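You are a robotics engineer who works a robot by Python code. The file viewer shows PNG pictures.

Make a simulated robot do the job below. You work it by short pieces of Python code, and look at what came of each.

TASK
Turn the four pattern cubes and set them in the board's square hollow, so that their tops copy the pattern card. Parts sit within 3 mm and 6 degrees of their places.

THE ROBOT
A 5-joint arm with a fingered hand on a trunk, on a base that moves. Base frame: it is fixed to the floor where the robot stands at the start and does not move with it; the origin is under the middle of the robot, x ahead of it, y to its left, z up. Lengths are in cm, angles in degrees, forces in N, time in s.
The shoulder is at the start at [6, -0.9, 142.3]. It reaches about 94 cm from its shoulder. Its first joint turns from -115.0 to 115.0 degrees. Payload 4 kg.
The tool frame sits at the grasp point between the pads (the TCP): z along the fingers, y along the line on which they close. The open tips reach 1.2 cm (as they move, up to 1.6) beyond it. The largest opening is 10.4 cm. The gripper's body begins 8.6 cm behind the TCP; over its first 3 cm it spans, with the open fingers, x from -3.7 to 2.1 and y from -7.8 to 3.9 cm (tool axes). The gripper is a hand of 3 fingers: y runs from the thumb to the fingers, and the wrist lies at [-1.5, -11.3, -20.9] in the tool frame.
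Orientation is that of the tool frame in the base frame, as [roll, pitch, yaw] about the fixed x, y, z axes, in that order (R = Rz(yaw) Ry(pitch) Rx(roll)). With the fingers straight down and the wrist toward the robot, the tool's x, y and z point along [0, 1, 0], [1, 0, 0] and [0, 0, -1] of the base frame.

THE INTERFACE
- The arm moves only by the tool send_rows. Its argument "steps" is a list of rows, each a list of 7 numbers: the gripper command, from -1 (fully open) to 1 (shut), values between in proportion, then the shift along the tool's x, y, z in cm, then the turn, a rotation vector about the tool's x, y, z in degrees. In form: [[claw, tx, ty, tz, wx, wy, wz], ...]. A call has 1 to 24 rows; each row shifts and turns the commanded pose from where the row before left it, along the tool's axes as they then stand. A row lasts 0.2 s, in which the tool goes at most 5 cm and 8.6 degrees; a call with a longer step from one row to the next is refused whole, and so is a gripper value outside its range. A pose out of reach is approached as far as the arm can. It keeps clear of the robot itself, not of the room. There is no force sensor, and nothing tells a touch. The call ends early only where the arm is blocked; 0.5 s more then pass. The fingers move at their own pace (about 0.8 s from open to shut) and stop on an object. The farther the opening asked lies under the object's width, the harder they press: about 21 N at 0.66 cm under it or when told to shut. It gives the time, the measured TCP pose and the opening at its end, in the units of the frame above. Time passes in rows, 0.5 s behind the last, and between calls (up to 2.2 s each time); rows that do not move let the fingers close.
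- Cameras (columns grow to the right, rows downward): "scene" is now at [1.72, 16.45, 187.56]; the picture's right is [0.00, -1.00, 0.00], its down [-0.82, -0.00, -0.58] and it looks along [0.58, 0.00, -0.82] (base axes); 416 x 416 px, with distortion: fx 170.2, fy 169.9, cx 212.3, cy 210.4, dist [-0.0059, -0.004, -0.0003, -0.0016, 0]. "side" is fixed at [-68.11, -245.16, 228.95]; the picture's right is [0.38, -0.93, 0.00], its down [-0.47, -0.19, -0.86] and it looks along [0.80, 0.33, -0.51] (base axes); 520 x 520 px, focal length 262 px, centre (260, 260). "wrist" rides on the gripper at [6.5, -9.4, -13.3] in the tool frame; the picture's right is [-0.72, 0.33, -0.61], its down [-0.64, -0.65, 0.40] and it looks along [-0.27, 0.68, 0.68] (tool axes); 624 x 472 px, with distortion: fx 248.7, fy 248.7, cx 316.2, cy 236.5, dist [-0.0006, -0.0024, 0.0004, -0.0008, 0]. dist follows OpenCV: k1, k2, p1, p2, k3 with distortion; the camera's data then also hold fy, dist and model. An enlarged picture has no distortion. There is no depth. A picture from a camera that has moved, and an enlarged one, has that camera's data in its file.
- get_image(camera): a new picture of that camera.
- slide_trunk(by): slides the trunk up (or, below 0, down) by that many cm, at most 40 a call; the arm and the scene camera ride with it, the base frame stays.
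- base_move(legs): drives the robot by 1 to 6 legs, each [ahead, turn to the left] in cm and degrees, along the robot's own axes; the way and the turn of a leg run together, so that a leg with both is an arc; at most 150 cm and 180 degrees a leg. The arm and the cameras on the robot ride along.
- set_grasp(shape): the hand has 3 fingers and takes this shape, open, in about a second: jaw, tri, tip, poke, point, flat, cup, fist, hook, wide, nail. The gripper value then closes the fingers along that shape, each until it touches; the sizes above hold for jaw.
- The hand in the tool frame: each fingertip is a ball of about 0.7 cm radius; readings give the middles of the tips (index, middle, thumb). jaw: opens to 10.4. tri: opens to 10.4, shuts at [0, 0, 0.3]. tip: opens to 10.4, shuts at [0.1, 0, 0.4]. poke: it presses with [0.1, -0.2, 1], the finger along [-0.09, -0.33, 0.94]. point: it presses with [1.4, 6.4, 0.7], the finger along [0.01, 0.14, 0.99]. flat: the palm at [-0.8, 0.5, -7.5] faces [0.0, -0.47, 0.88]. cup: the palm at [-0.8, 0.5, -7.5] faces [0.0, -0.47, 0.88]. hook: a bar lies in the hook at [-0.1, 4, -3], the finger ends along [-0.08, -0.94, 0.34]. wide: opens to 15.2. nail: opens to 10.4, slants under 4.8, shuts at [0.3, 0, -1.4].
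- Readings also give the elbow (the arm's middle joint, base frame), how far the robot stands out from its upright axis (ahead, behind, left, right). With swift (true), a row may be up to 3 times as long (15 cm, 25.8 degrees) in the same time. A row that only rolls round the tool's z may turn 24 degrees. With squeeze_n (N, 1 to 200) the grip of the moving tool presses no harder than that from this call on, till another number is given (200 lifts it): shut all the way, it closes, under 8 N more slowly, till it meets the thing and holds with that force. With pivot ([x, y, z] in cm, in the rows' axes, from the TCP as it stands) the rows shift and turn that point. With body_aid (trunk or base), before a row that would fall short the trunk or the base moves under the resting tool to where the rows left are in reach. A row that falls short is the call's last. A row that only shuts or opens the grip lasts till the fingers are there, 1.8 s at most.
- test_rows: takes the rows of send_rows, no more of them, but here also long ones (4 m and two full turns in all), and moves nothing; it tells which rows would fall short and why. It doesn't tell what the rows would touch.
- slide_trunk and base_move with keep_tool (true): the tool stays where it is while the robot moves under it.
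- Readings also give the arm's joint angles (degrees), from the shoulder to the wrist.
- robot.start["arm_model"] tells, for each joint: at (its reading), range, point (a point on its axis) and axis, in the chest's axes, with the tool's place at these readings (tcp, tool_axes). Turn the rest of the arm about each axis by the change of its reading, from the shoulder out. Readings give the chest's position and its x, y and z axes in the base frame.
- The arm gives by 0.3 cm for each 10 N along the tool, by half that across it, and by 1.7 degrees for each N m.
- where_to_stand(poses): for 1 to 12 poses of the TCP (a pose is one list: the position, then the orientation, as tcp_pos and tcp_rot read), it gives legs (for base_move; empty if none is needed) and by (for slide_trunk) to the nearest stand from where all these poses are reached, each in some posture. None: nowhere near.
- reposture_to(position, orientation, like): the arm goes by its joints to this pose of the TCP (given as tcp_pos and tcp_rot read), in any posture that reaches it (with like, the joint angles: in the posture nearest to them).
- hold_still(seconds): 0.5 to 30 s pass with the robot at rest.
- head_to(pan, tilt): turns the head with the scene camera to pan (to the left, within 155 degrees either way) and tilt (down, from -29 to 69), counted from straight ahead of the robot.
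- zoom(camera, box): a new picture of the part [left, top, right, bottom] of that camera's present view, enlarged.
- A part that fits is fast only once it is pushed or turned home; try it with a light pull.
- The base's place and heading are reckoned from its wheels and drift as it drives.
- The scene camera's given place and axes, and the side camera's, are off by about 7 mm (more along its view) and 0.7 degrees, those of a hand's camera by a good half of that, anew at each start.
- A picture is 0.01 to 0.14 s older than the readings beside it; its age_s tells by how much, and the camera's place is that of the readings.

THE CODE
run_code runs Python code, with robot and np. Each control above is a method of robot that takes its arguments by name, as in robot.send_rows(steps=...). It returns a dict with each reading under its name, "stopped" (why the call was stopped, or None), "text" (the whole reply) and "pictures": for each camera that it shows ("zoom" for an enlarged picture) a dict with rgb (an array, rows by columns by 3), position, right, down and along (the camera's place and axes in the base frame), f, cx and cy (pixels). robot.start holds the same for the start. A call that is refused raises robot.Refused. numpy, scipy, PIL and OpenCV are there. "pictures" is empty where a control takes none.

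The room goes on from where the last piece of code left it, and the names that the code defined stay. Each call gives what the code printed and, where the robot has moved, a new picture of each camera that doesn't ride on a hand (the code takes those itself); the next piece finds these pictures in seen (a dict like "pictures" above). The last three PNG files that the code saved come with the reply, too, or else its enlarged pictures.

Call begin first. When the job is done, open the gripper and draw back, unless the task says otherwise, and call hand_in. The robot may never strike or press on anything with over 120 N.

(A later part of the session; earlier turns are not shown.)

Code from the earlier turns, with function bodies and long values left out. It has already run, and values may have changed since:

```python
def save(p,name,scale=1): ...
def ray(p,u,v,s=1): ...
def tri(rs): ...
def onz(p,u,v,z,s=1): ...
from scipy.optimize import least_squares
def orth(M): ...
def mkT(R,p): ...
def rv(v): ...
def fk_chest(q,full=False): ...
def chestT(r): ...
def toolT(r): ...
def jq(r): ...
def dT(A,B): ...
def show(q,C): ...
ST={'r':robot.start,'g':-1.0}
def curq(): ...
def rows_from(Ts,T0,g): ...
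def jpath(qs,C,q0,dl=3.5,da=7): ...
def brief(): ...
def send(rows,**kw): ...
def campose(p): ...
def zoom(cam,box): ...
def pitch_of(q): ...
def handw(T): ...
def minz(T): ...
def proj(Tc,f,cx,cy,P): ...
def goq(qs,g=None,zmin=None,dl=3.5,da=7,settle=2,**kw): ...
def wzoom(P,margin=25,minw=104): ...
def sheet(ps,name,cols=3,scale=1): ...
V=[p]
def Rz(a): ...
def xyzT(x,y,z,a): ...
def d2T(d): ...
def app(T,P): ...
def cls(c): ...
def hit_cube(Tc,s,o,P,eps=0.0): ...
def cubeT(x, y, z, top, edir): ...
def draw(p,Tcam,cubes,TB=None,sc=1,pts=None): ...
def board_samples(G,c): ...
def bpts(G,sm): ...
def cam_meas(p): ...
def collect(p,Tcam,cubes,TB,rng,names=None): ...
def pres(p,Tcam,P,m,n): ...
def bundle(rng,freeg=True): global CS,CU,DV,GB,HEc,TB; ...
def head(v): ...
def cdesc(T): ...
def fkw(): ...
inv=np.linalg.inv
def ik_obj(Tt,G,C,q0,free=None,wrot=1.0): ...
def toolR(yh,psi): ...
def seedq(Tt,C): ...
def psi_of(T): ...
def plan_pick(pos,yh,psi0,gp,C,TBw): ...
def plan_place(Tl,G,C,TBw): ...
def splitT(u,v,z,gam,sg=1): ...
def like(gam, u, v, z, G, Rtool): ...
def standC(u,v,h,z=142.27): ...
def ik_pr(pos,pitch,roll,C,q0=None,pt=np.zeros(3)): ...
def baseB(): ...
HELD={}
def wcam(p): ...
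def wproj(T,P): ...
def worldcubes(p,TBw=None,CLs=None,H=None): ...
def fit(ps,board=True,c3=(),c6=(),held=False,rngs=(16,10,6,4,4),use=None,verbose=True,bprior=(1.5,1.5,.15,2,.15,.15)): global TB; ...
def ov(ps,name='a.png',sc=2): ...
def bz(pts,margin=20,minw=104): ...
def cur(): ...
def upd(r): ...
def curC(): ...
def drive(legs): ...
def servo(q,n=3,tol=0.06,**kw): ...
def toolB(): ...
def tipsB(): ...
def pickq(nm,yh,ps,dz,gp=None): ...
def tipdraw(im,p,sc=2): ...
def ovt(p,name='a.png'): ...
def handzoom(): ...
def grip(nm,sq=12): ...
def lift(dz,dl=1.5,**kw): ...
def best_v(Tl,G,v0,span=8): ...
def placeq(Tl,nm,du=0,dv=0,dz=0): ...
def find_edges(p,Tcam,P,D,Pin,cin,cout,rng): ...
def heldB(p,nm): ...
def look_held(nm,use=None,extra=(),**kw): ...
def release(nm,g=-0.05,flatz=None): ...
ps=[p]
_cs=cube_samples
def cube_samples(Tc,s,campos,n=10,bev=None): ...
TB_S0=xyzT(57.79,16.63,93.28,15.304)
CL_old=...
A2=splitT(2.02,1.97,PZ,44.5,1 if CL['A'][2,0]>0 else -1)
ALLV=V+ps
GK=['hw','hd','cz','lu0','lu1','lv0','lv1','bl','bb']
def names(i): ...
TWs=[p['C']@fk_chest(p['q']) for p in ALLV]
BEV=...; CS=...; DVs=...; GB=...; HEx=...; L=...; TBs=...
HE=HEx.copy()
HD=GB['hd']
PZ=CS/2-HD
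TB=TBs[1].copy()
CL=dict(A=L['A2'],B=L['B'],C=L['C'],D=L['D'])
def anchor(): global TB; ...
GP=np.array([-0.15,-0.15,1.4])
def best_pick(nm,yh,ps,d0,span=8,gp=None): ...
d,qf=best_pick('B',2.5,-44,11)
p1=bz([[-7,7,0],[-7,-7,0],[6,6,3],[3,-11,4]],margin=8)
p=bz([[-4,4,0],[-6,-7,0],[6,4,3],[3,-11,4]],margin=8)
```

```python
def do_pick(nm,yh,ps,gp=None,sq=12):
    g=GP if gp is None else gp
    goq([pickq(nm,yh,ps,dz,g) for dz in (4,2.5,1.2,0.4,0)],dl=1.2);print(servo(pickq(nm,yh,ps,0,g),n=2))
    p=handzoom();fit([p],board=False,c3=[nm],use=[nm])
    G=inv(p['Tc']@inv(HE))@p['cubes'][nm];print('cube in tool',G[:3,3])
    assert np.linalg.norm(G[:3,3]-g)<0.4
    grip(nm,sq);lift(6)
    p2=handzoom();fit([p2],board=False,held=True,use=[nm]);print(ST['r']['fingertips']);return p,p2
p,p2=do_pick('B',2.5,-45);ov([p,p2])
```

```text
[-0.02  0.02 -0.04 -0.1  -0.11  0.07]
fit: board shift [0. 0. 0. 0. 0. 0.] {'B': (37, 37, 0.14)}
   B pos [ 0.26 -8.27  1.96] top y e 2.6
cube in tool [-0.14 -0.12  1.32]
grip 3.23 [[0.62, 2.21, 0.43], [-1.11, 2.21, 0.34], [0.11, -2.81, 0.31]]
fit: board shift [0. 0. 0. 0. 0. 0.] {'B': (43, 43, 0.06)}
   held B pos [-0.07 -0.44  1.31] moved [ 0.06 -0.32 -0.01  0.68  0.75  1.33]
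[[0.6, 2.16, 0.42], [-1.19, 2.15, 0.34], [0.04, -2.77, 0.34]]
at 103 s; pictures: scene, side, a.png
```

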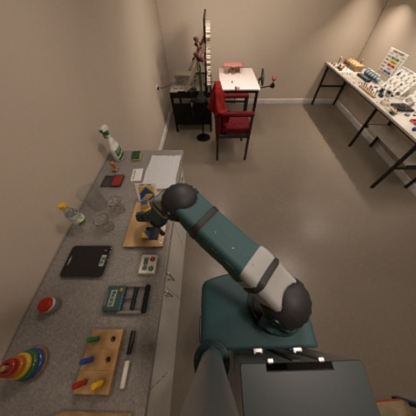

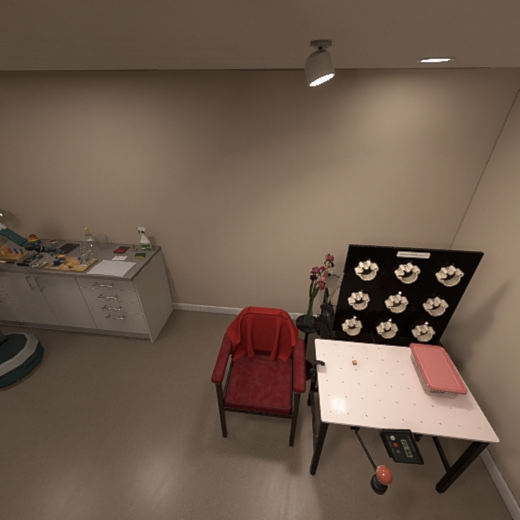

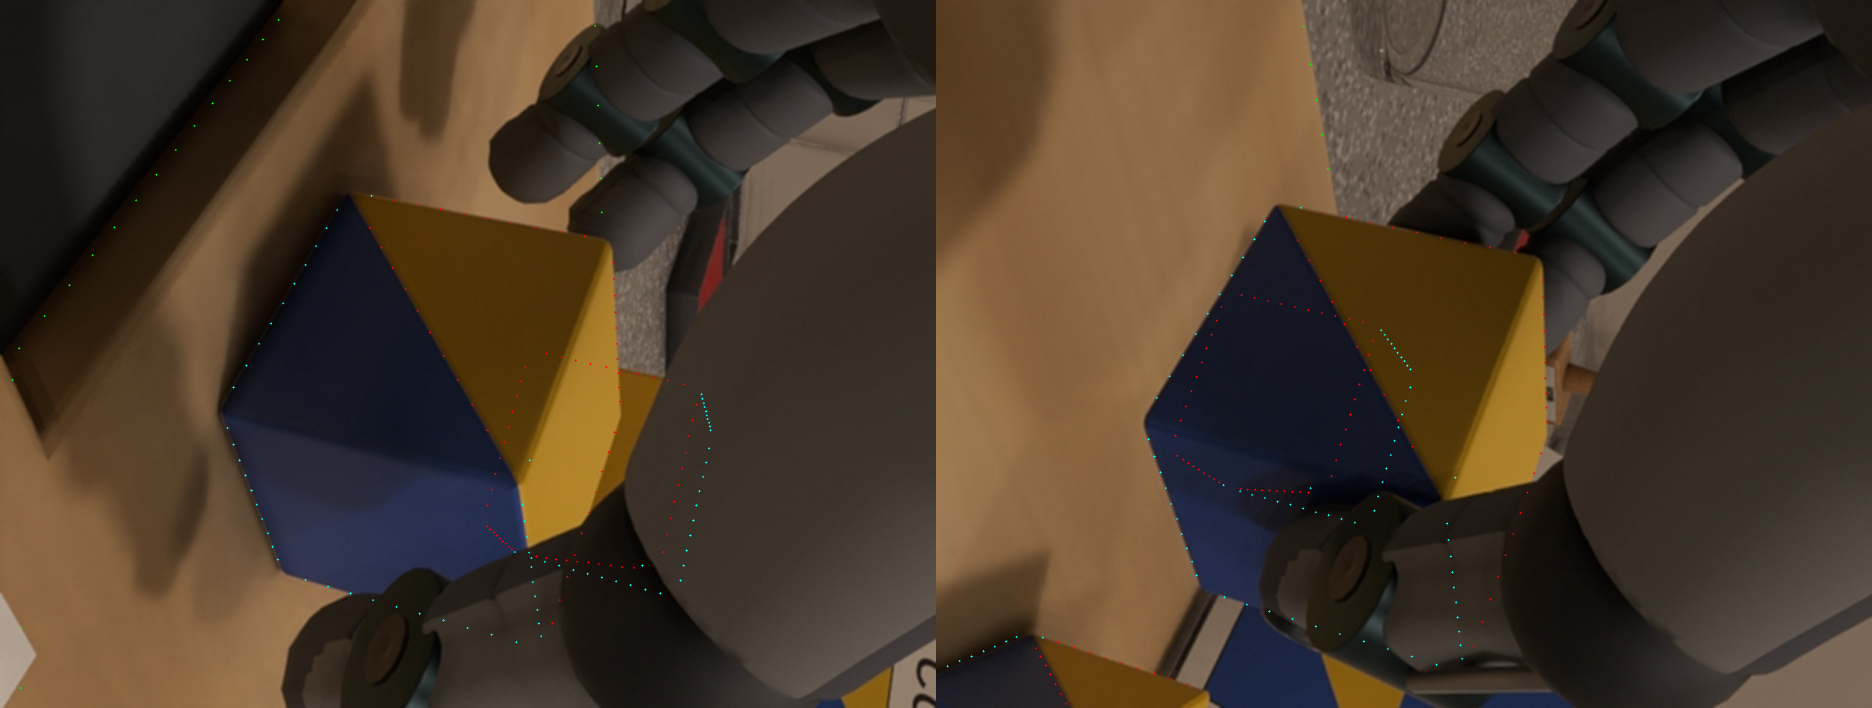

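```python
BL_B=like(-135,-2.07,2.12,PZ,HELD['B'],toolR(0,45))
d,qf=best_v(BL_B,HELD['B'],54)
lift(8)
q,ok=ik_pr(app(TB,[-10,-6,15]),36,qf[4],curC());print(q,ok)
goq([q],zmin=TB[2,3]+9)
drive([[d,0]]);anchor()
goq(placeq(BL_B,'B',-8,1,11),zmin=TB[2,3]+7)
p1=bz([[-7,7,0],[-7,-7,0],[8,8,0],[5,-5,4]],margin=8);fit([p1],held=True,rngs=(30,20,10,6,4),use=['board','B','A'])
q,ye,e,T=plan_place(BL_B,HELD['B'],curC(),TB);print(q,ye,e,psi_of(T));print('tips at the end',app(T,np.array(ST['r']['fingertips'])))
goq([placeq(BL_B,'B',-0.6,-0.1,9),placeq(BL_B,'B',-0.6,-0.1,5)],dl=2.5)
p=look_held('B',extra=[[4,4,3]]);ov([p1,p])
```

```text
drive -8.411043822500746 q [-42.96  75.59  86.7  -38.89  58.12] yawerr -0.0027268036244227373 poserr 9.233220570868164e-11 psi 45.13365415097365
[-38.62  50.44 111.17 -35.62  58.12] True
base [-51.85  54.42 -89.7 ]
fit: board shift [ 0.09  0.14 -0.03  0.07  0.07  0.1 ] {'board': (43, 43, 0.11), 'A': (52, 52, 0.12), 'B': (34, 33, 0.18)}
   held B pos [-0.14 -0.42  1.35] moved [-0.06  0.02  0.04  0.44 -3.11 -0.12]
[-42.94  76.52  86.96 -42.29  60.56] -1.0796659604370602 3.650741674780743e-08 48.258663996700705
tips at the end [[-2.31 -0.42  2.03]
 [-3.55 -0.41  0.82]
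 [-2.7   4.68  1.49]]
fit: board shift [ 0.01 -0.05  0.01 -0.06 -0.02 -0.02] {'board': (28, 27, 0.24), 'A': (37, 37, 0.12), 'B': (26, 24, 0.16)}
   held B pos [-0.2  -0.26  1.59] moved [-0.06  0.16  0.24 -0.01  1.08 -0.02]
   cube in board: pos [-2.5   1.82  5.59] split top, yellow corner -136.4 tilt 1.2
at 113 s; pictures: scene, side, a.png
```

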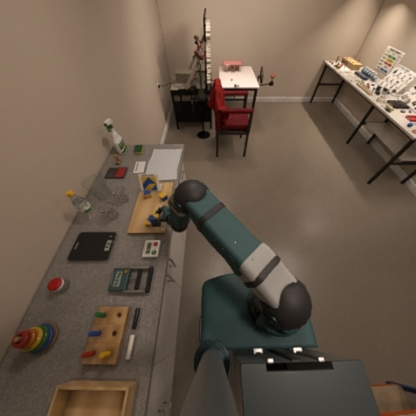

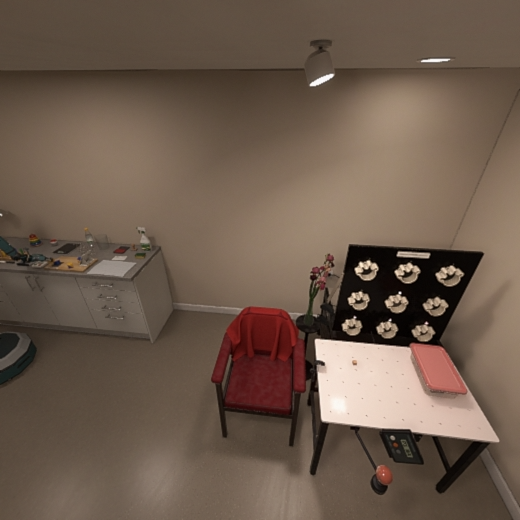

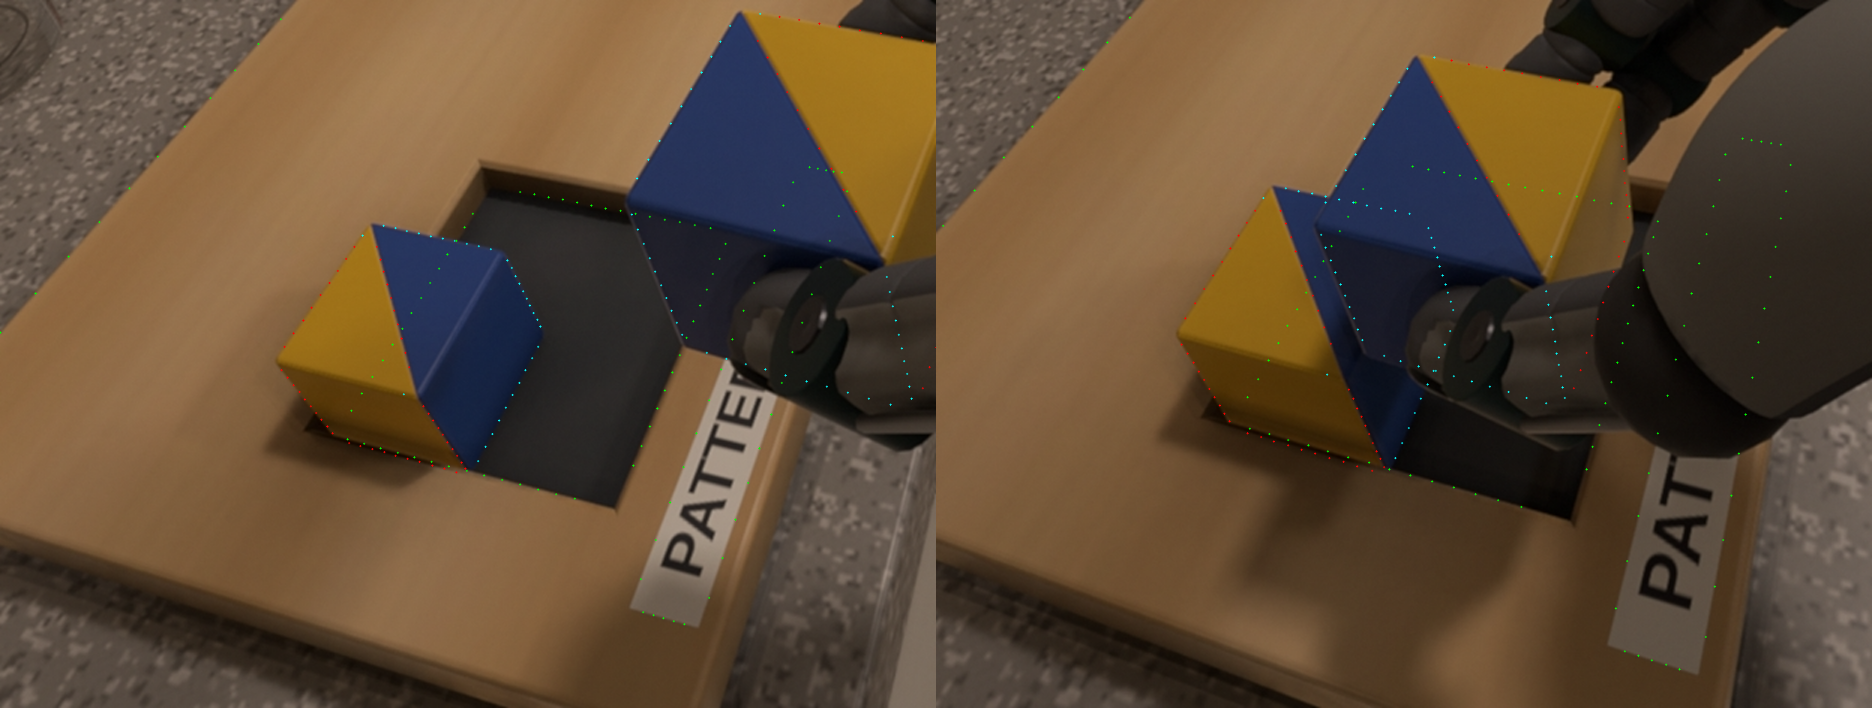

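```python
goq(placeq(BL_B,'B',8,4,9),zmin=TB[2,3]+6)
p=handzoom();fit([p],board=False,held=True,use=['B']);fit([p],board=False,held=True,use=['B'])
d,qf=best_v(BL_B,HELD['B'],baseB()[1],span=4)
drive([[d,0]]);anchor()
p0=handzoom();fit([p0],board=False,held=True,use=['B'])
goq(placeq(BL_B,'B',-8,1,10),zmin=TB[2,3]+7)
p1=bz([[-7,7,0],[-7,-7,0],[8,8,0],[5,-5,4]],margin=8);fit([p1],rngs=(20,10,6,4),use=['board','A'])
q,ye,e,T=plan_place(BL_B,HELD['B'],curC(),TB);print(q,ye,e,psi_of(T));ov([p0,p1])
```

```text
Traceback (most recent call last):
  File "code34", line 1, in <module>
    goq(placeq(BL_B,'B',8,4,9),zmin=TB[2,3]+6)
    ~~~^^^^^^^^^^^^^^^^^^^^^^^^^^^^^^^^^^^^^^^
  File "code10", line 7, in goq
    assert m>=zmin,('too low',m)
           ^^^^^^^
AssertionError: ('too low', np.float64(99.15117424346467))
at 113 s; pictures: none, as the robot has not moved
```

```python
lift(4)
goq(placeq(BL_B,'B',8,4,9),zmin=TB[2,3]+6)
p=handzoom();fit([p],board=False,held=True,use=['B']);fit([p],board=False,held=True,use=['B'])
d,qf=best_v(BL_B,HELD['B'],baseB()[1],span=4)
drive([[d,0]]);anchor()
p0=handzoom();fit([p0],board=False,held=True,use=['B'])
goq(placeq(BL_B,'B',-8,1,10),zmin=TB[2,3]+7)
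p1=bz([[-7,7,0],[-7,-7,0],[8,8,0],[5,-5,4]],margin=8);fit([p1],rngs=(20,10,6,4),use=['board','A'])
q,ye,e,T=plan_place(BL_B,HELD['B'],curC(),TB);print(q,ye,e,psi_of(T));ov([p0,p1])
```

```text
fit: board shift [0. 0. 0. 0. 0. 0.] {'B': (43, 43, 0.11)}
   held B pos [-0.11 -0.46  1.32] moved [ 0.08 -0.21 -0.28 -0.33  0.14 -0.33]
fit: board shift [0. 0. 0. 0. 0. 0.] {'B': (43, 43, 0.1)}
   held B pos [-0.11 -0.46  1.31] moved [ 0.   -0.   -0.   -0.01  0.01 -0.01]
drive 1.1725523842100454 q [-43.6   75.56  88.48 -41.67  59.92] yawerr -0.005959098626641549 poserr 2.0443002530428924e-10 psi 47.0263701480068
base [-52.02  52.88 -89.74]
fit: board shift [0. 0. 0. 0. 0. 0.] {'B': (43, 43, 0.1)}
   held B pos [-0.11 -0.46  1.32] moved [-0.    0.    0.   -0.01 -0.01  0.01]
pose err [ 0.08 -0.25 -0.43 -0.23  0.1  -0.16] time: 117.9
tcp_pos: [46.77, 16.79, 105.24]
tcp_rot: [178.2, -47.1, 11.9]
gripper_width: 3.17
shape: jaw
fingertips: [[0.6, 2.16, 0.42], [-1.12, 2.14, 0.3], [-0.01, -2.95, 0.34]]
joint angles: [-38.9, 55.8, 0.0, 113.5, 0.0, -47.3, 59.8]
elbow: [20.54, 31.24, 152.2]
joints allow a turn about the tool
fit: board shift [-0.19 -0.06  0.21 -0.06  0.02  0.03] {'board': (38, 38, 0.09), 'A': (52, 52, 0.12)}
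[-43.52  75.56  88.37 -41.62  59.92] -0.05815379687148469 1.9853881748473295e-09 47.03767132508593
at 118 s; pictures: scene, side, a.png
```

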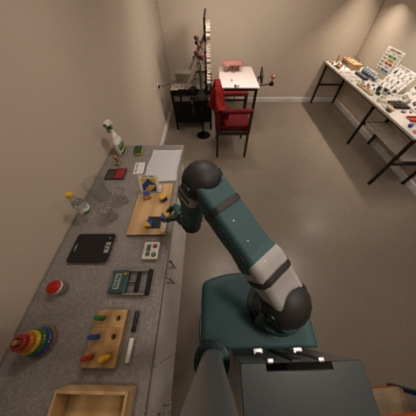

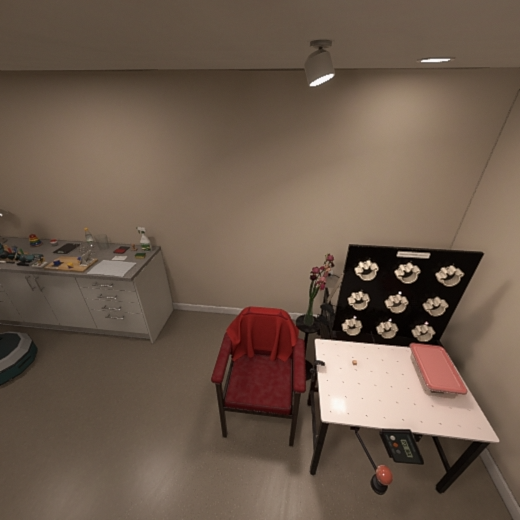

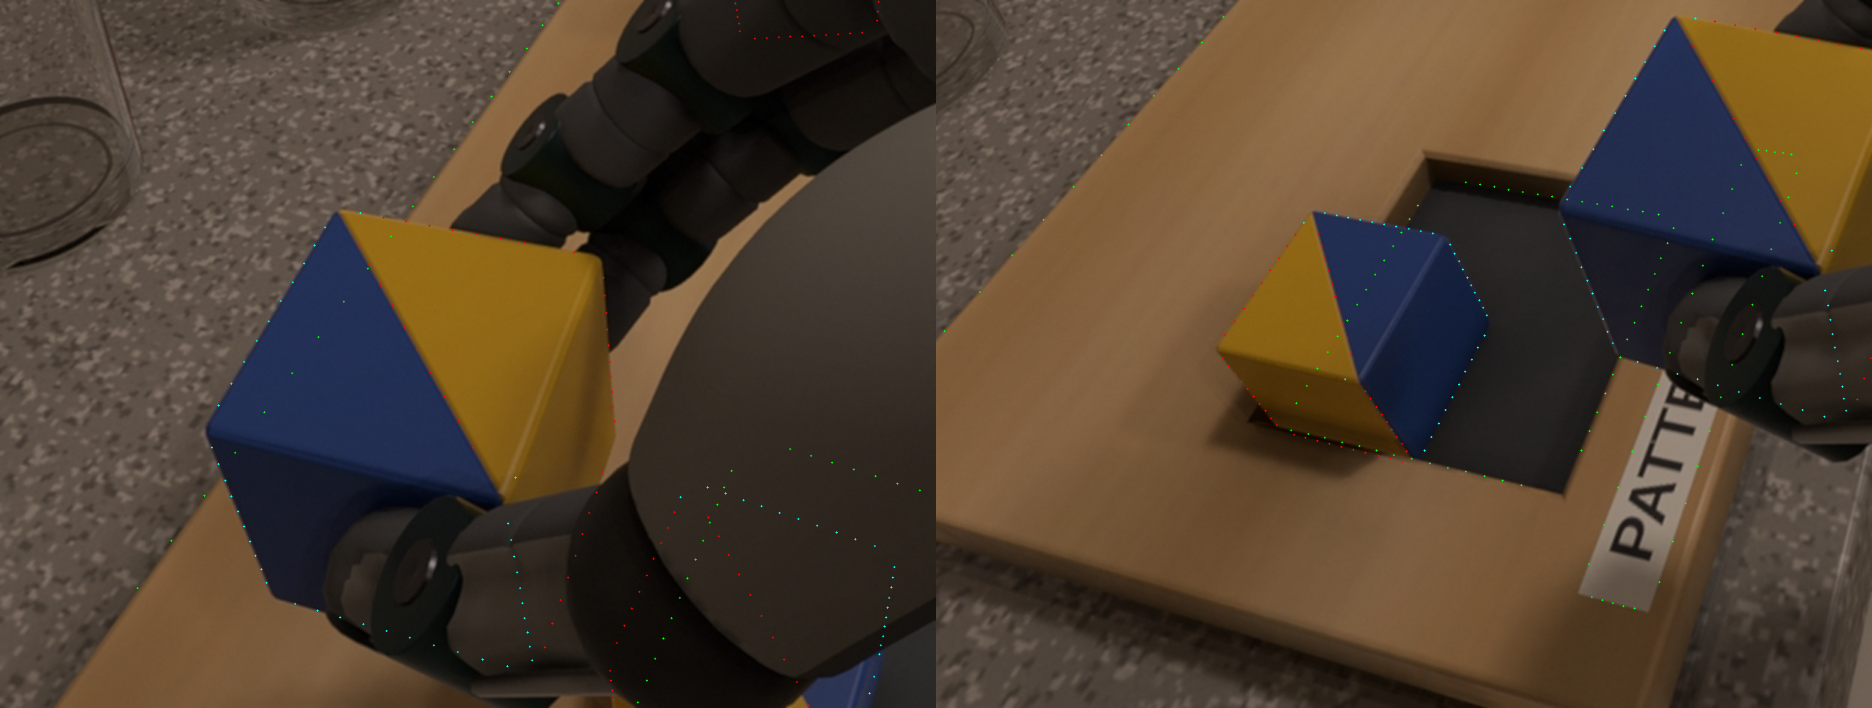

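```python
def look2(nm,use,extra=()):
    c=(toolB()@HELD[nm])[:3,3]
    p=bz([[-7,6,0],[-4,-4,0],[4,-4,0],[5,5,0],[4,4,3],c+[2,2,2],c+[2,-2,2],c+[-2,-2,2]]+list(extra),margin=10)
    fit([p],use=use,rngs=(8,5,4),bprior=(.3,.3,.08,.3,.1,.1))
    print('   cube in board:',cdesc(heldB(p,nm)),ST['r']['fingertips']);return p
goq([placeq(BL_B,'B',-0.5,-0.1,8),placeq(BL_B,'B',-0.5,-0.1,4.6)],dl=2.5)
p=look2('B',['board','A'])
goq([placeq(BL_B,'B',-0.4,-0.1,3),placeq(BL_B,'B',-0.2,-0.1,2),placeq(BL_B,'B',0.04,-0.12,1.55)],dl=0.6)
p=look2('B',['board','A']);ovt(p)
```

```text
fit: board shift [ 0.03  0.11 -0.07  0.1   0.    0.04] {'board': (26, 25, 0.19), 'A': (38, 38, 0.13)}
   cube in board: pos [-2.57  1.97  5.38] split top, yellow corner -135.5 tilt 0.1 [[0.6, 2.16, 0.42], [-1.12, 2.14, 0.3], [-0.01, -2.95, 0.34]]
fit: board shift [-0.03 -0.07  0.05 -0.03 -0.01 -0.01] {'board': (12, 12, 0.2), 'A': (41, 40, 0.22)}
   cube in board: pos [-1.9   1.88  2.3 ] split top, yellow corner -135.2 tilt 0.2 [[0.6, 2.16, 0.42], [-1.12, 2.14, 0.3], [-0.01, -2.95, 0.34]]
at 122 s; pictures: scene, side, a.png
```

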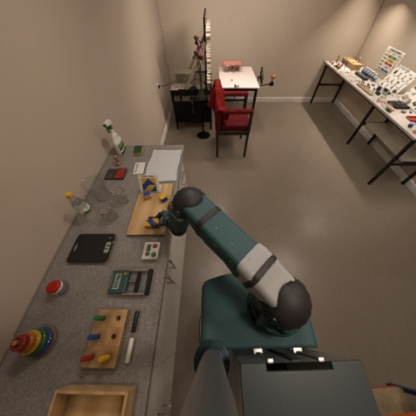

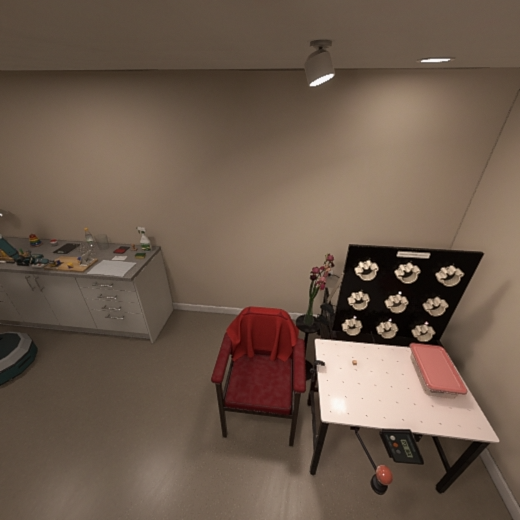

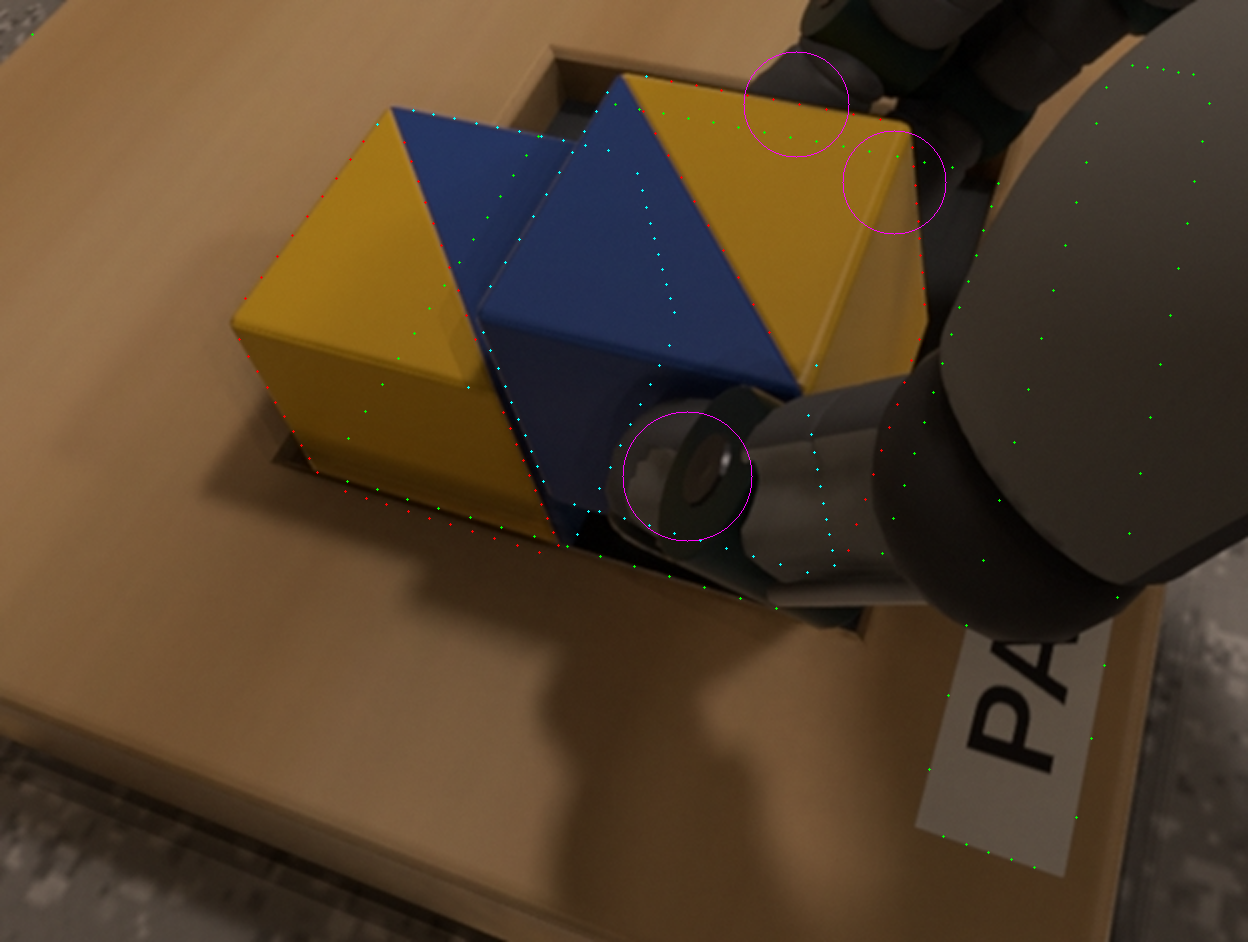

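```python
def nudge(du,dv,dz,n=None,dl=0.4,**kw):
    """shift the held cube / tool by a board-frame vector, keeping its tilt"""
    d=np.array([du,dv,dz],float);n=n or max(1,int(np.ceil(np.linalg.norm(d)/dl)))
    G=list(HELD.values())[0] if HELD else np.eye(4);T0=cur()@G;q=curq();Ts=[]
    for k in range(1,n+1):
        Tt=T0.copy();Tt[:3,3]+=TB[:3,:3]@d*k/n
        q,dp,r=ik_obj(Tt,G,curC(),q,free=np.array([0,0,1.]));assert np.linalg.norm(dp)<0.03
        Ts.append(curC()@fk_chest(q))
    return send(rows_from(Ts,cur(),ST['g'])+[[ST['g'],0,0,0,0,0,0]]*2,**kw)
nudge(-0.12,0.14,-0.1)
p=look2('B',['board','A']);c=heldB(p,'B')[:3,3]
nudge(-2.03-c[0],2.04-c[1],0)
nudge(0,0,-0.8)
p=look2('B',['board','A']);ovt(p)
```

```text
fit: board shift [ 0.03  0.05 -0.03  0.03 -0.01 -0.  ] {'board': (10, 10, 0.21), 'A': (42, 41, 0.26)}
   cube in board: pos [-2.08  1.99  2.32] split top, yellow corner -135.2 tilt 0.2 [[0.6, 2.16, 0.42], [-1.12, 2.14, 0.3], [-0.01, -2.95, 0.34]]
fit: board shift [-0.01  0.01 -0.02  0.04  0.    0.02] {'board': (9, 9, 0.15), 'A': (35, 33, 0.22)}
   cube in board: pos [-1.99  2.08  1.55] split top, yellow corner -135.2 tilt 0.2 [[0.68, 2.15, 0.4], [-1.26, 2.12, 0.37], [0.08, -2.87, 0.28]]
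at 125 s; pictures: scene, side, a.png
```

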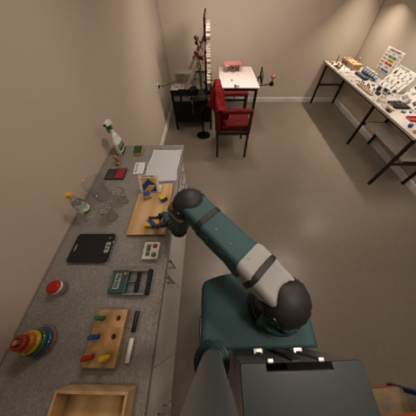

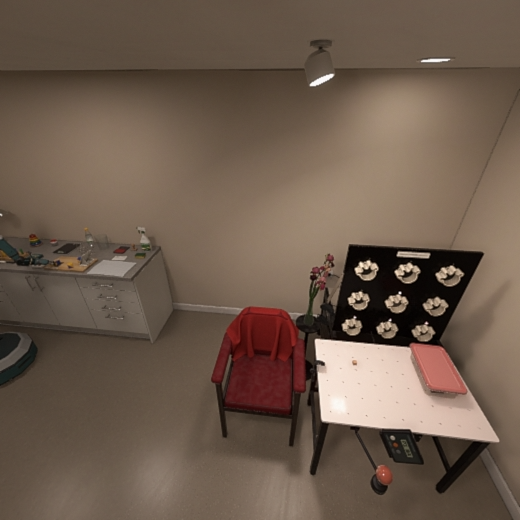

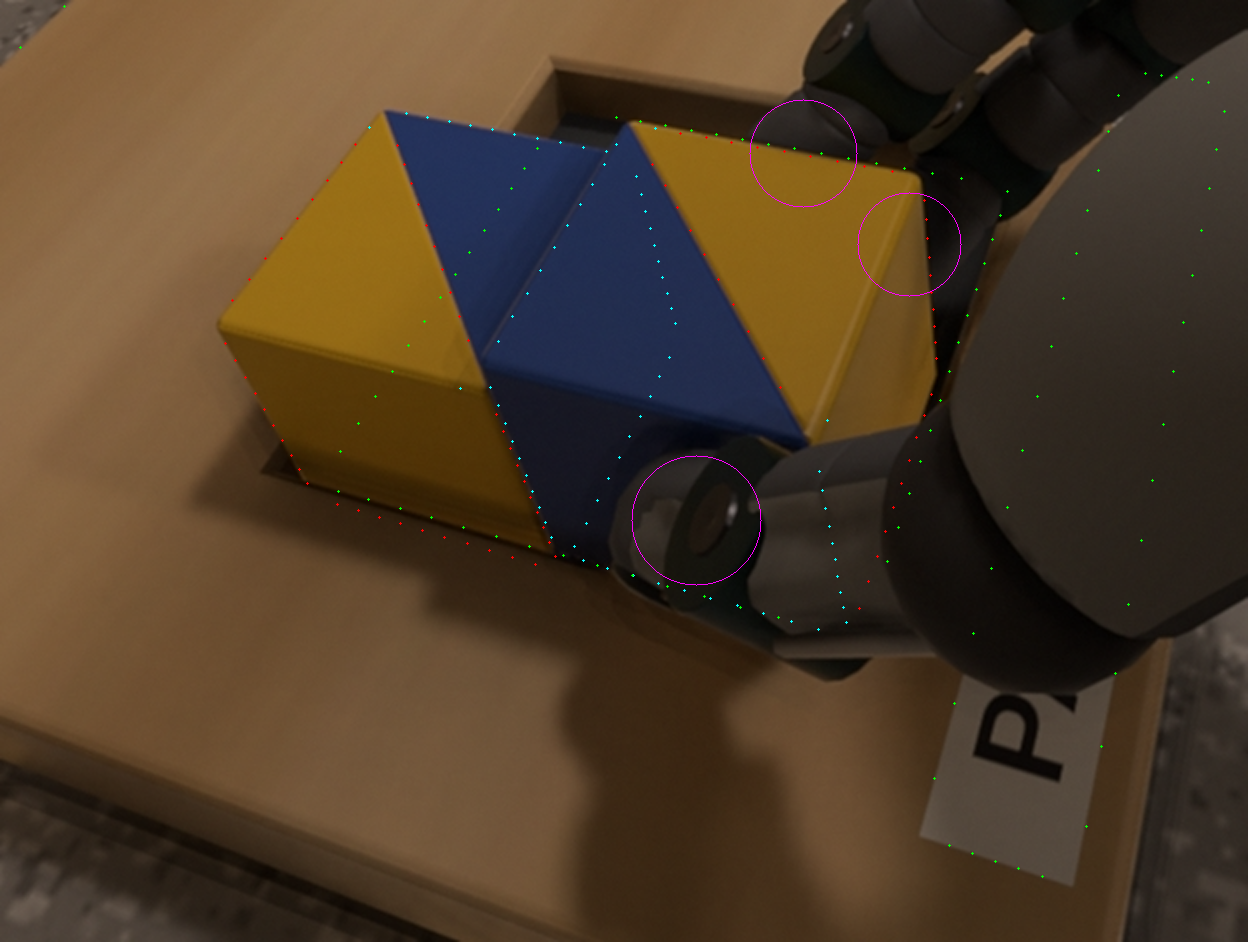

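```python
nudge(-0.05,0.04,-0.68)
p=look2('B',['board','A']);ovt(p,'b.png')
release('B',flatz=PZ)
lift(9)
q,ok=ik_pr(app(TB,[-6,-5,12]),58,40,curC());goq(q,zmin=TB[2,3]+6)
p=bz([[-7,7,0],[-7,-7,0],[6,6,3],[6,-6,3]],margin=8);anchor();fit([p],c3=['A','B']);ov([p])
```

```text
fit: board shift [ 0.02  0.03  0.02  0.03 -0.   -0.01] {'board': (7, 7, 0.08), 'A': (37, 34, 0.23)}
   cube in board: pos [-2.07  2.11  0.8 ] split top, yellow corner -135.2 tilt 0.1 [[0.68, 2.15, 0.4], [-1.26, 2.12, 0.37], [0.08, -2.87, 0.28]]
released 5.45 [[0.69, 3.52, 0.39], [-1.01, 3.55, 0.41], [0.02, -3.51, 0.28]]
fit: board shift [ 0.03 -0.13  0.21 -0.08  0.02  0.08] {'board': (56, 51, 0.19), 'A': (37, 37, 0.36), 'C': (7, 3, 1.15), 'B': (41, 30, 0.26)}
   A pos [2.1  1.92 0.79] split top, yellow corner 45.3 tilt 0.0
   B pos [-2.01  2.12  0.79] split top, yellow corner -135.2 tilt 0.0
at 131 s; pictures: scene, side, b.png, a.png
```

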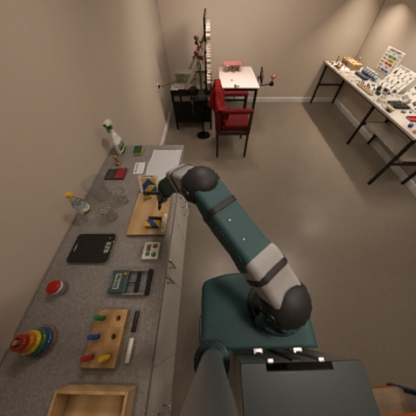

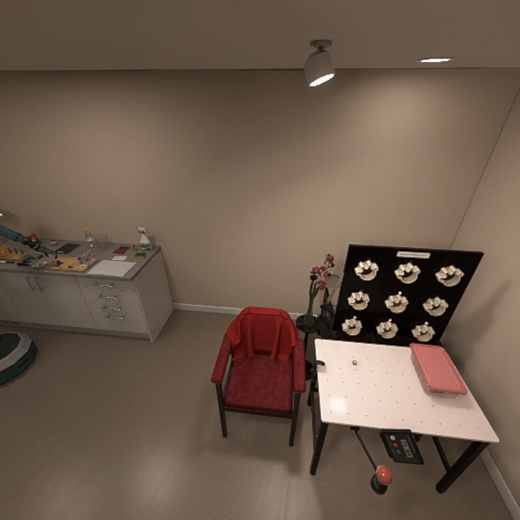

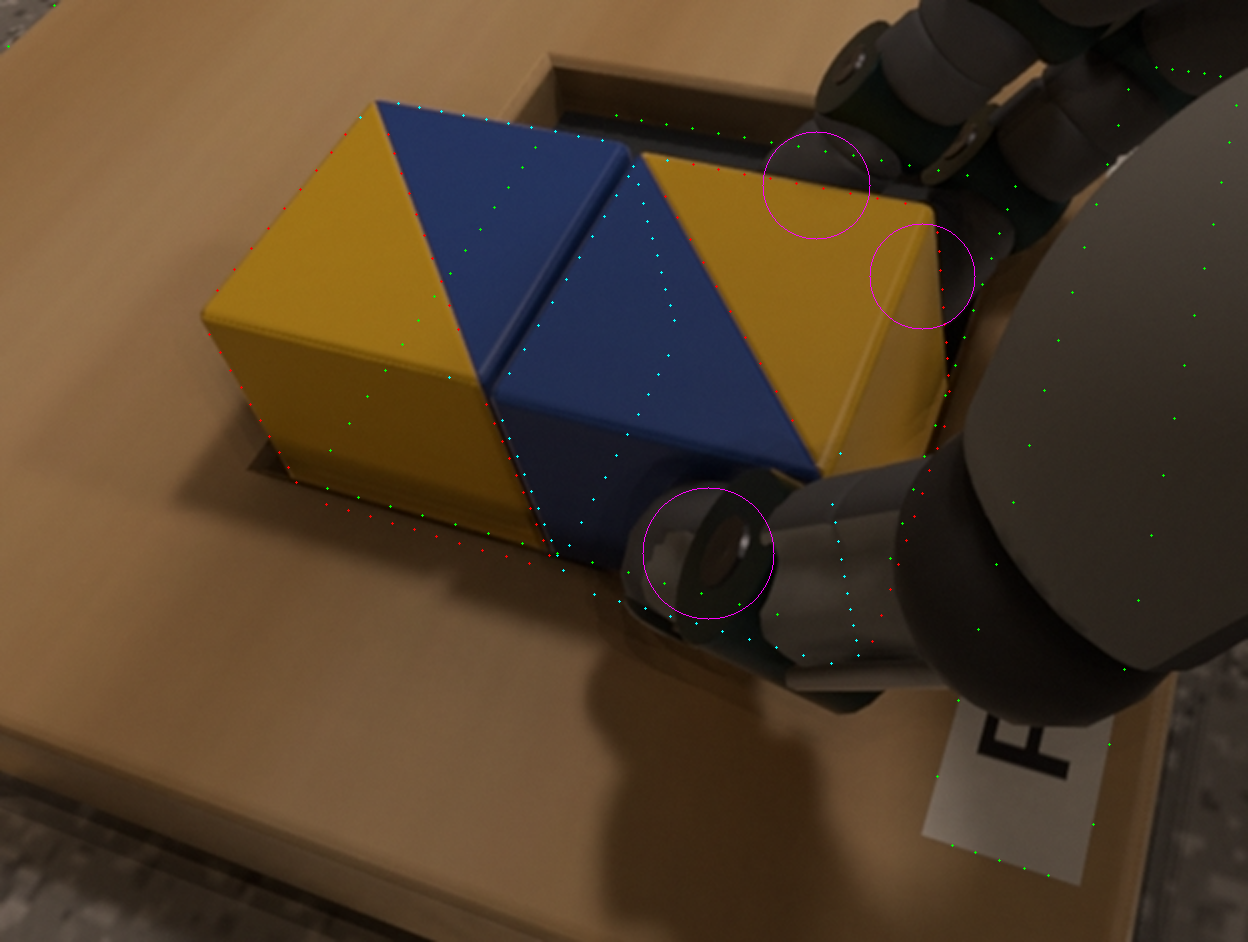

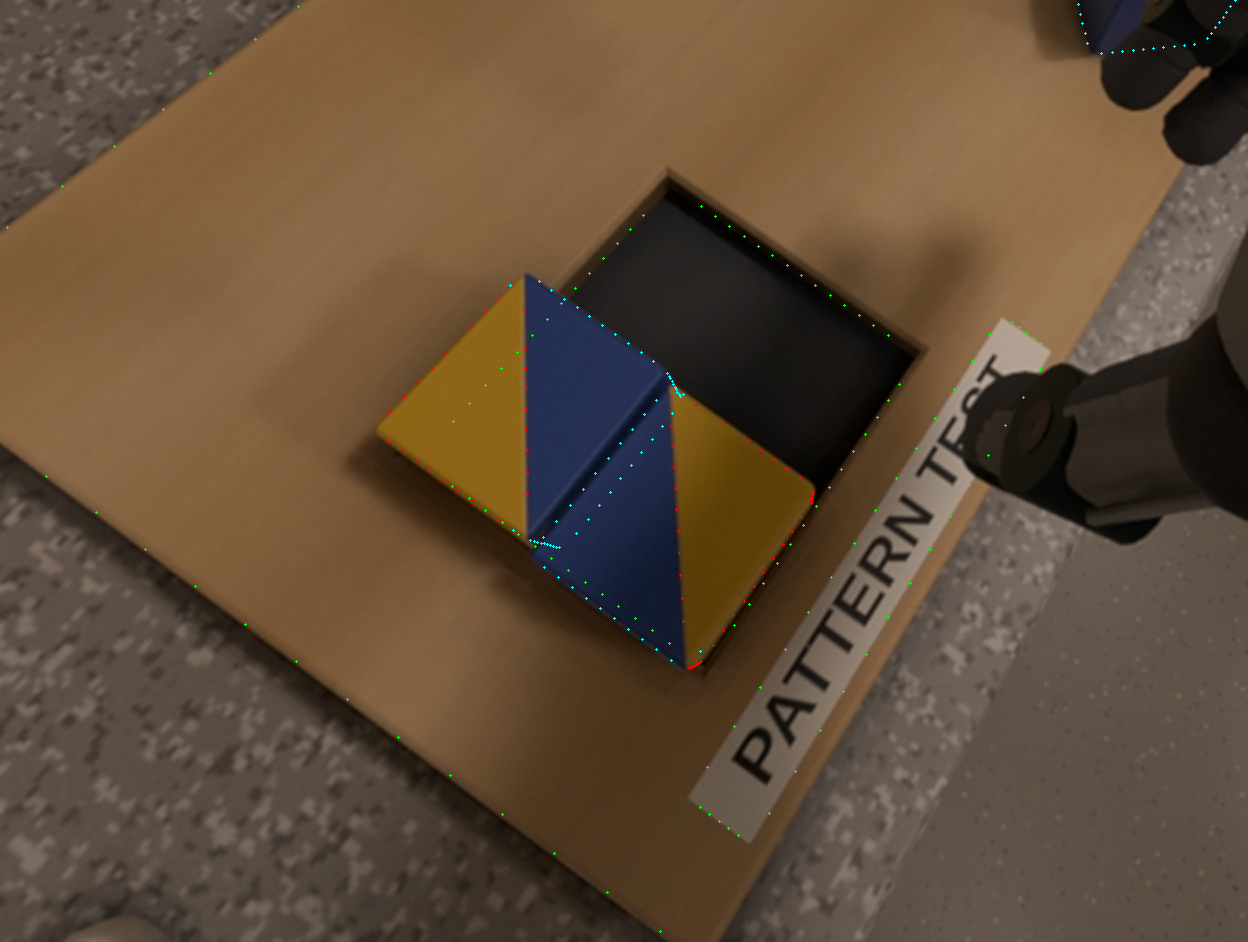

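```python
TRAVEL=[-60,30,132,-32,0]
d,qf=best_pick('C',-46.1,44,65,span=8)
goq(TRAVEL,zmin=TB[2,3]+8)
drive([[d,0]]);anchor()
q,ok=ik_pr(app(TB,[-4,-16,17]),58,15,curC());print(q,ok);goq(q,zmin=TB[2,3]+12)
p1=bz([[-7,7,0],[-7,-7,0],[6,6,3],[10,-22,3],[-5,-19,3]],margin=8);fit([p1],rngs=(30,20,10,6,4));print(baseB())
q,ok=ik_pr(app(TB,[-8,-13,12]),40,55,curC());print(q,ok);goq(q,zmin=TB[2,3]+7)
p2=bz([[0,-24,0],[13,-24,0],[0,-30,11],[13,-30,11],[-5,-14,0],[10,-14,0]],margin=12);fit([p1,p2],c3=['C','D'])
ov([p1],'a.png');ov([p2],'b.png')
```

```text
drive 65.87499623024465 [-86.3   67.35 124.93 -67.09  58.03] 43.91390089113173 7.58085312449751e-09
base [-52.23 -13.69 -89.68]
[-91.24  32.12 125.24  -9.36  15.  ] True
fit: board shift [-0.43 -0.07  0.02  0.32  0.02  0.06] {'board': (98, 97, 0.19), 'C': (27, 26, 0.18), 'B': (37, 36, 0.38), 'A': (38, 36, 0.15), 'D': (67, 58, 0.13)}
(np.float64(-51.81488618476813), np.float64(-13.229241419934823), -89.99245559230886)
[-93.27  47.11 140.23 -57.35  55.  ] True
fit: board shift [ 0.05  0.02  0.03  0.01  0.   -0.  ] {'board': (108, 107, 0.18), 'C': (55, 54, 0.07), 'B': (37, 36, 0.4), 'A': (38, 36, 0.16), 'D': (111, 103, 0.15)}
   C pos [ -3.29 -16.99   1.96] top y e -45.8
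   D pos [  7.36 -19.27   1.96] top b e 113.8
at 142 s; pictures: scene, side, a.png, b.png
```

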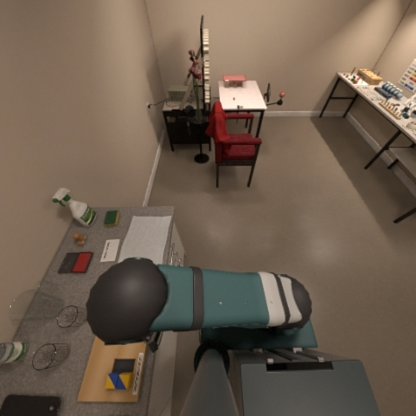

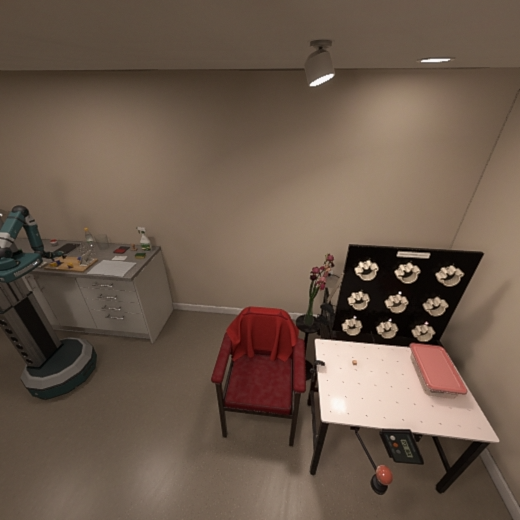

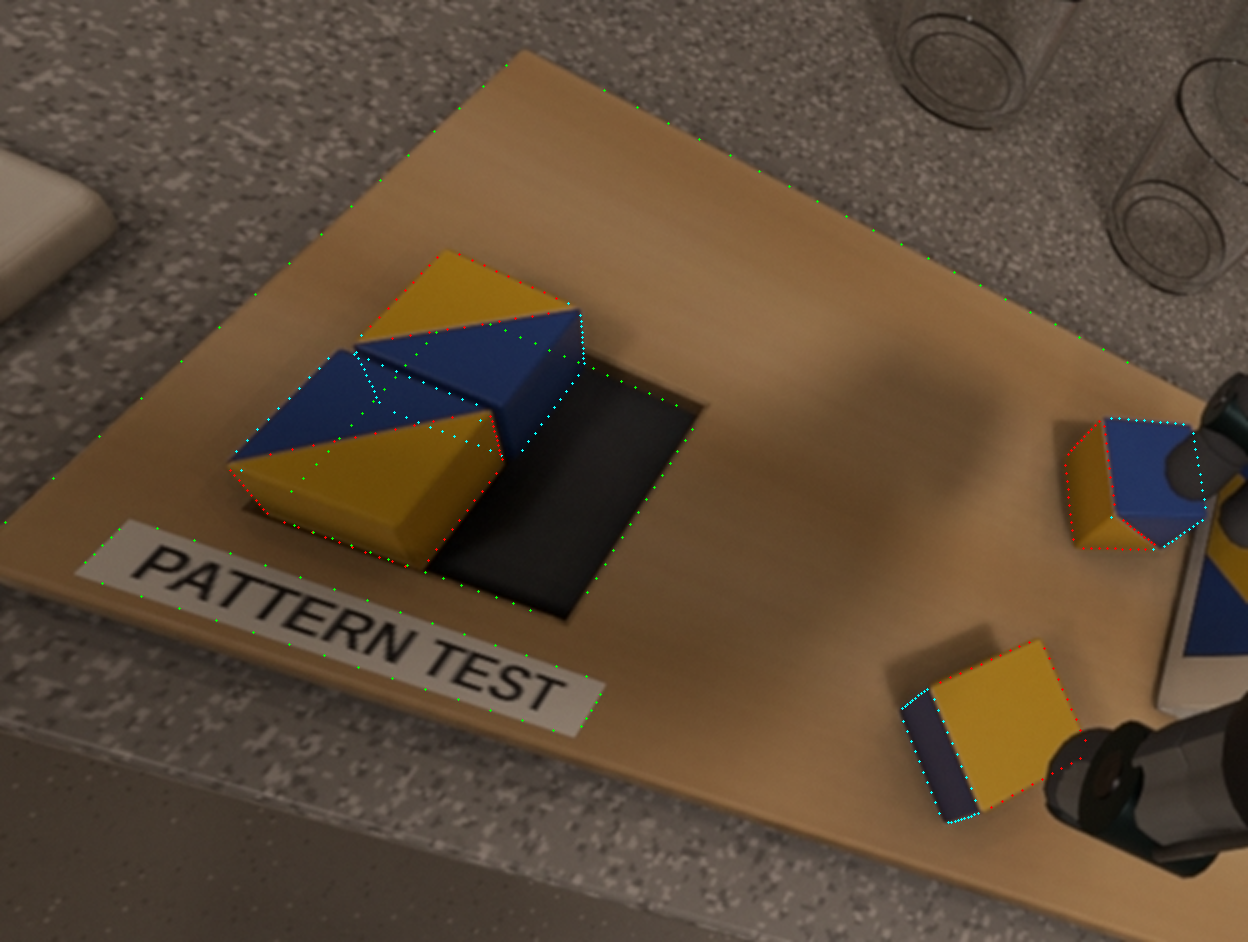

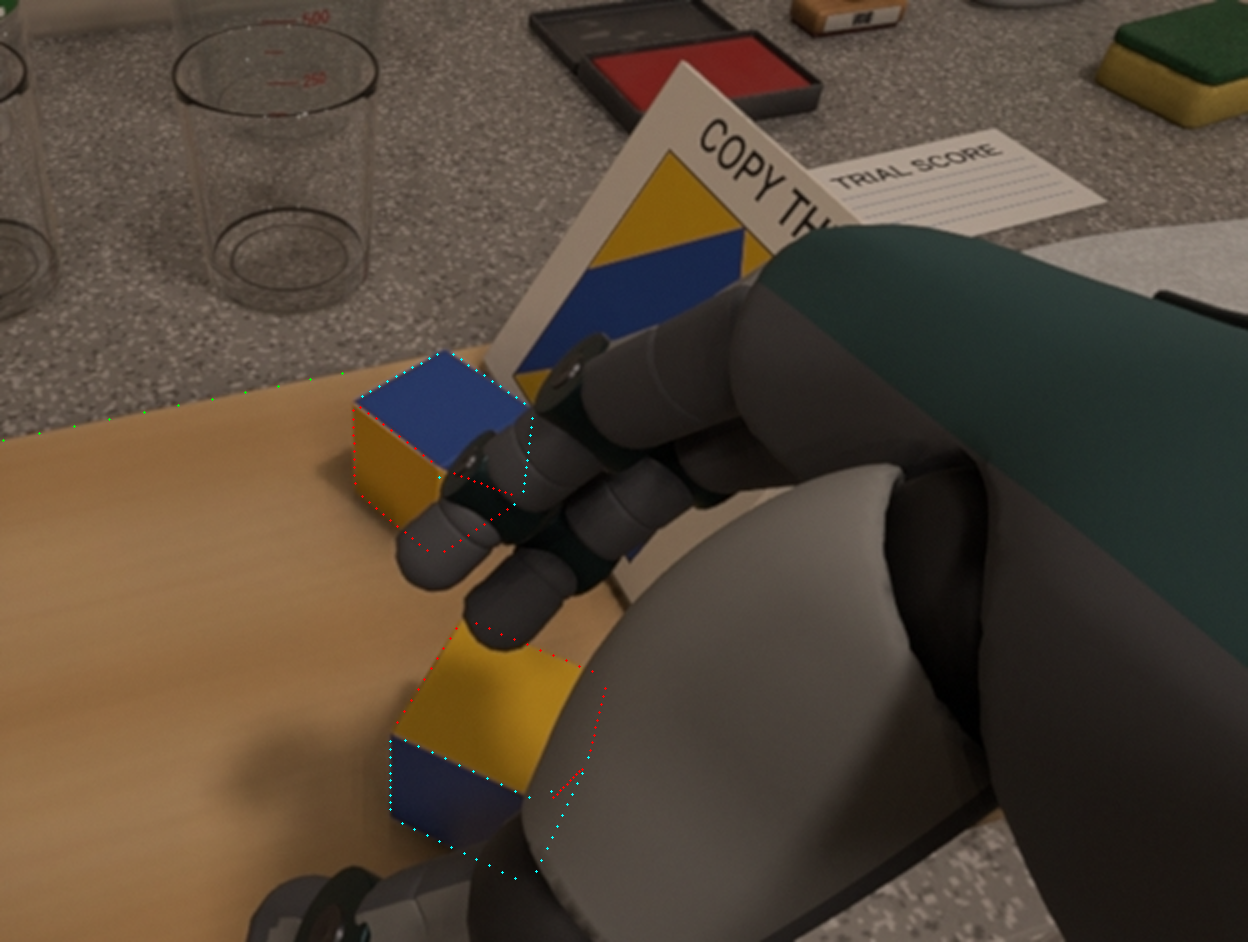

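```python
def bray(p,u,v,s=2):
    T=inv(p['TB'])@p['Tc'];d=T[:3,:3]@[(u/s-p['cx'])/p['f'],(v/s-p['cy'])/p['f'],1];return T[:3,3],d/np.linalg.norm(d)
def bon(p,u,v,ax,val,s=2):
    o,d=bray(p,u,v,s);return o+d*(val-o[ax])/d[ax]
a=bon(p1,1158,706,2,0.2);b=bon(p2,484,365,2,0.2);c=bon(p2,683,62,0,b[0]);print(a,b,c)
CARD=np.array([[u,b[1]+(c[1]-b[1])*t,c[2]*t] for u in np.linspace(a[0],b[0],26) for t in np.linspace(0,1,25)])
def handpts(w):
    h=w/2+0.75
    return np.array([[.6,h,.4,.75],[-1.1,h,.4,.75],[0,-h,.3,.8],[.6,h+1.2,-1,1],[-1.1,h+1.2,-1,1],[.7,min(h+2,6.5),-3.2,1.1],[-1.3,min(h+2,6.5),-3.2,1.1],[.8,4,-5.5,1.3],[-1.5,4,-5.5,1.3],[0,-h-1.4,-1,1.1],[-.2,-min(h+1.4,5.2),-4,1.4],[-.4,-4,-7,2.2],[-.8,2,-8,2.4],[-.8,1,-10.5,3],[-.8,-5,-10.5,3],[-.8,-4,-14,4],[-1.5,-8,-17,4.2],[-1.5,-11.3,-20.9,5],[6.8,-9.7,-13.2,2.8]])
def clear(Tb,w,skip=()):
    H=handpts(w);P=app(Tb,H[:,:3]);o={}
    o['card']=(np.linalg.norm(P[:,None]-CARD[None],axis=2).min(1)-H[:,3]).min()
    o['board']=(P[:,2]-H[:,3]).min()
    for k,T in CL.items():
        if k in skip or k in HELD: continue
        o[k]=(np.linalg.norm(np.maximum(abs(app(inv(T),P))-CS/2,0),axis=1)-H[:,3]).min()
    return {k:round(float(v),2) for k,v in o.items()}
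GV=np.array([-0.2,-0.2,1.1])
q,psi,e,T=plan_pick(CL['D'][:3,3],23.8,-20,GV,curC(),TB);print('D',q,psi,e,clear(T,6.3))
q,psi,e,T=plan_pick(CL['C'][:3,3],-46,45,GP,curC(),TB);print('C',q,psi,e,clear(T,6.3))
```

```text
[  0.14 -23.25   0.2 ] [ 13.01 -23.01   0.2 ] [ 13.01 -28.94  10.87]
D [-90.87  61.99  99.2  -21.95 -29.17] -18.59243777671068 4.646866898008926e-08 {'card': 2.8, 'board': 1.62, 'A': 14.84, 'B': 14.06, 'C': 3.39, 'D': 0.94}
C [-87.31  68.14 124.55 -68.4   59.2 ] 45.22903852888697 2.1061699540034856e-08 {'card': 1.32, 'board': 1.24, 'A': 15.3, 'B': 14.05, 'C': 0.99, 'D': 4.91}
at 142 s; pictures: none, as the robot has not moved
```

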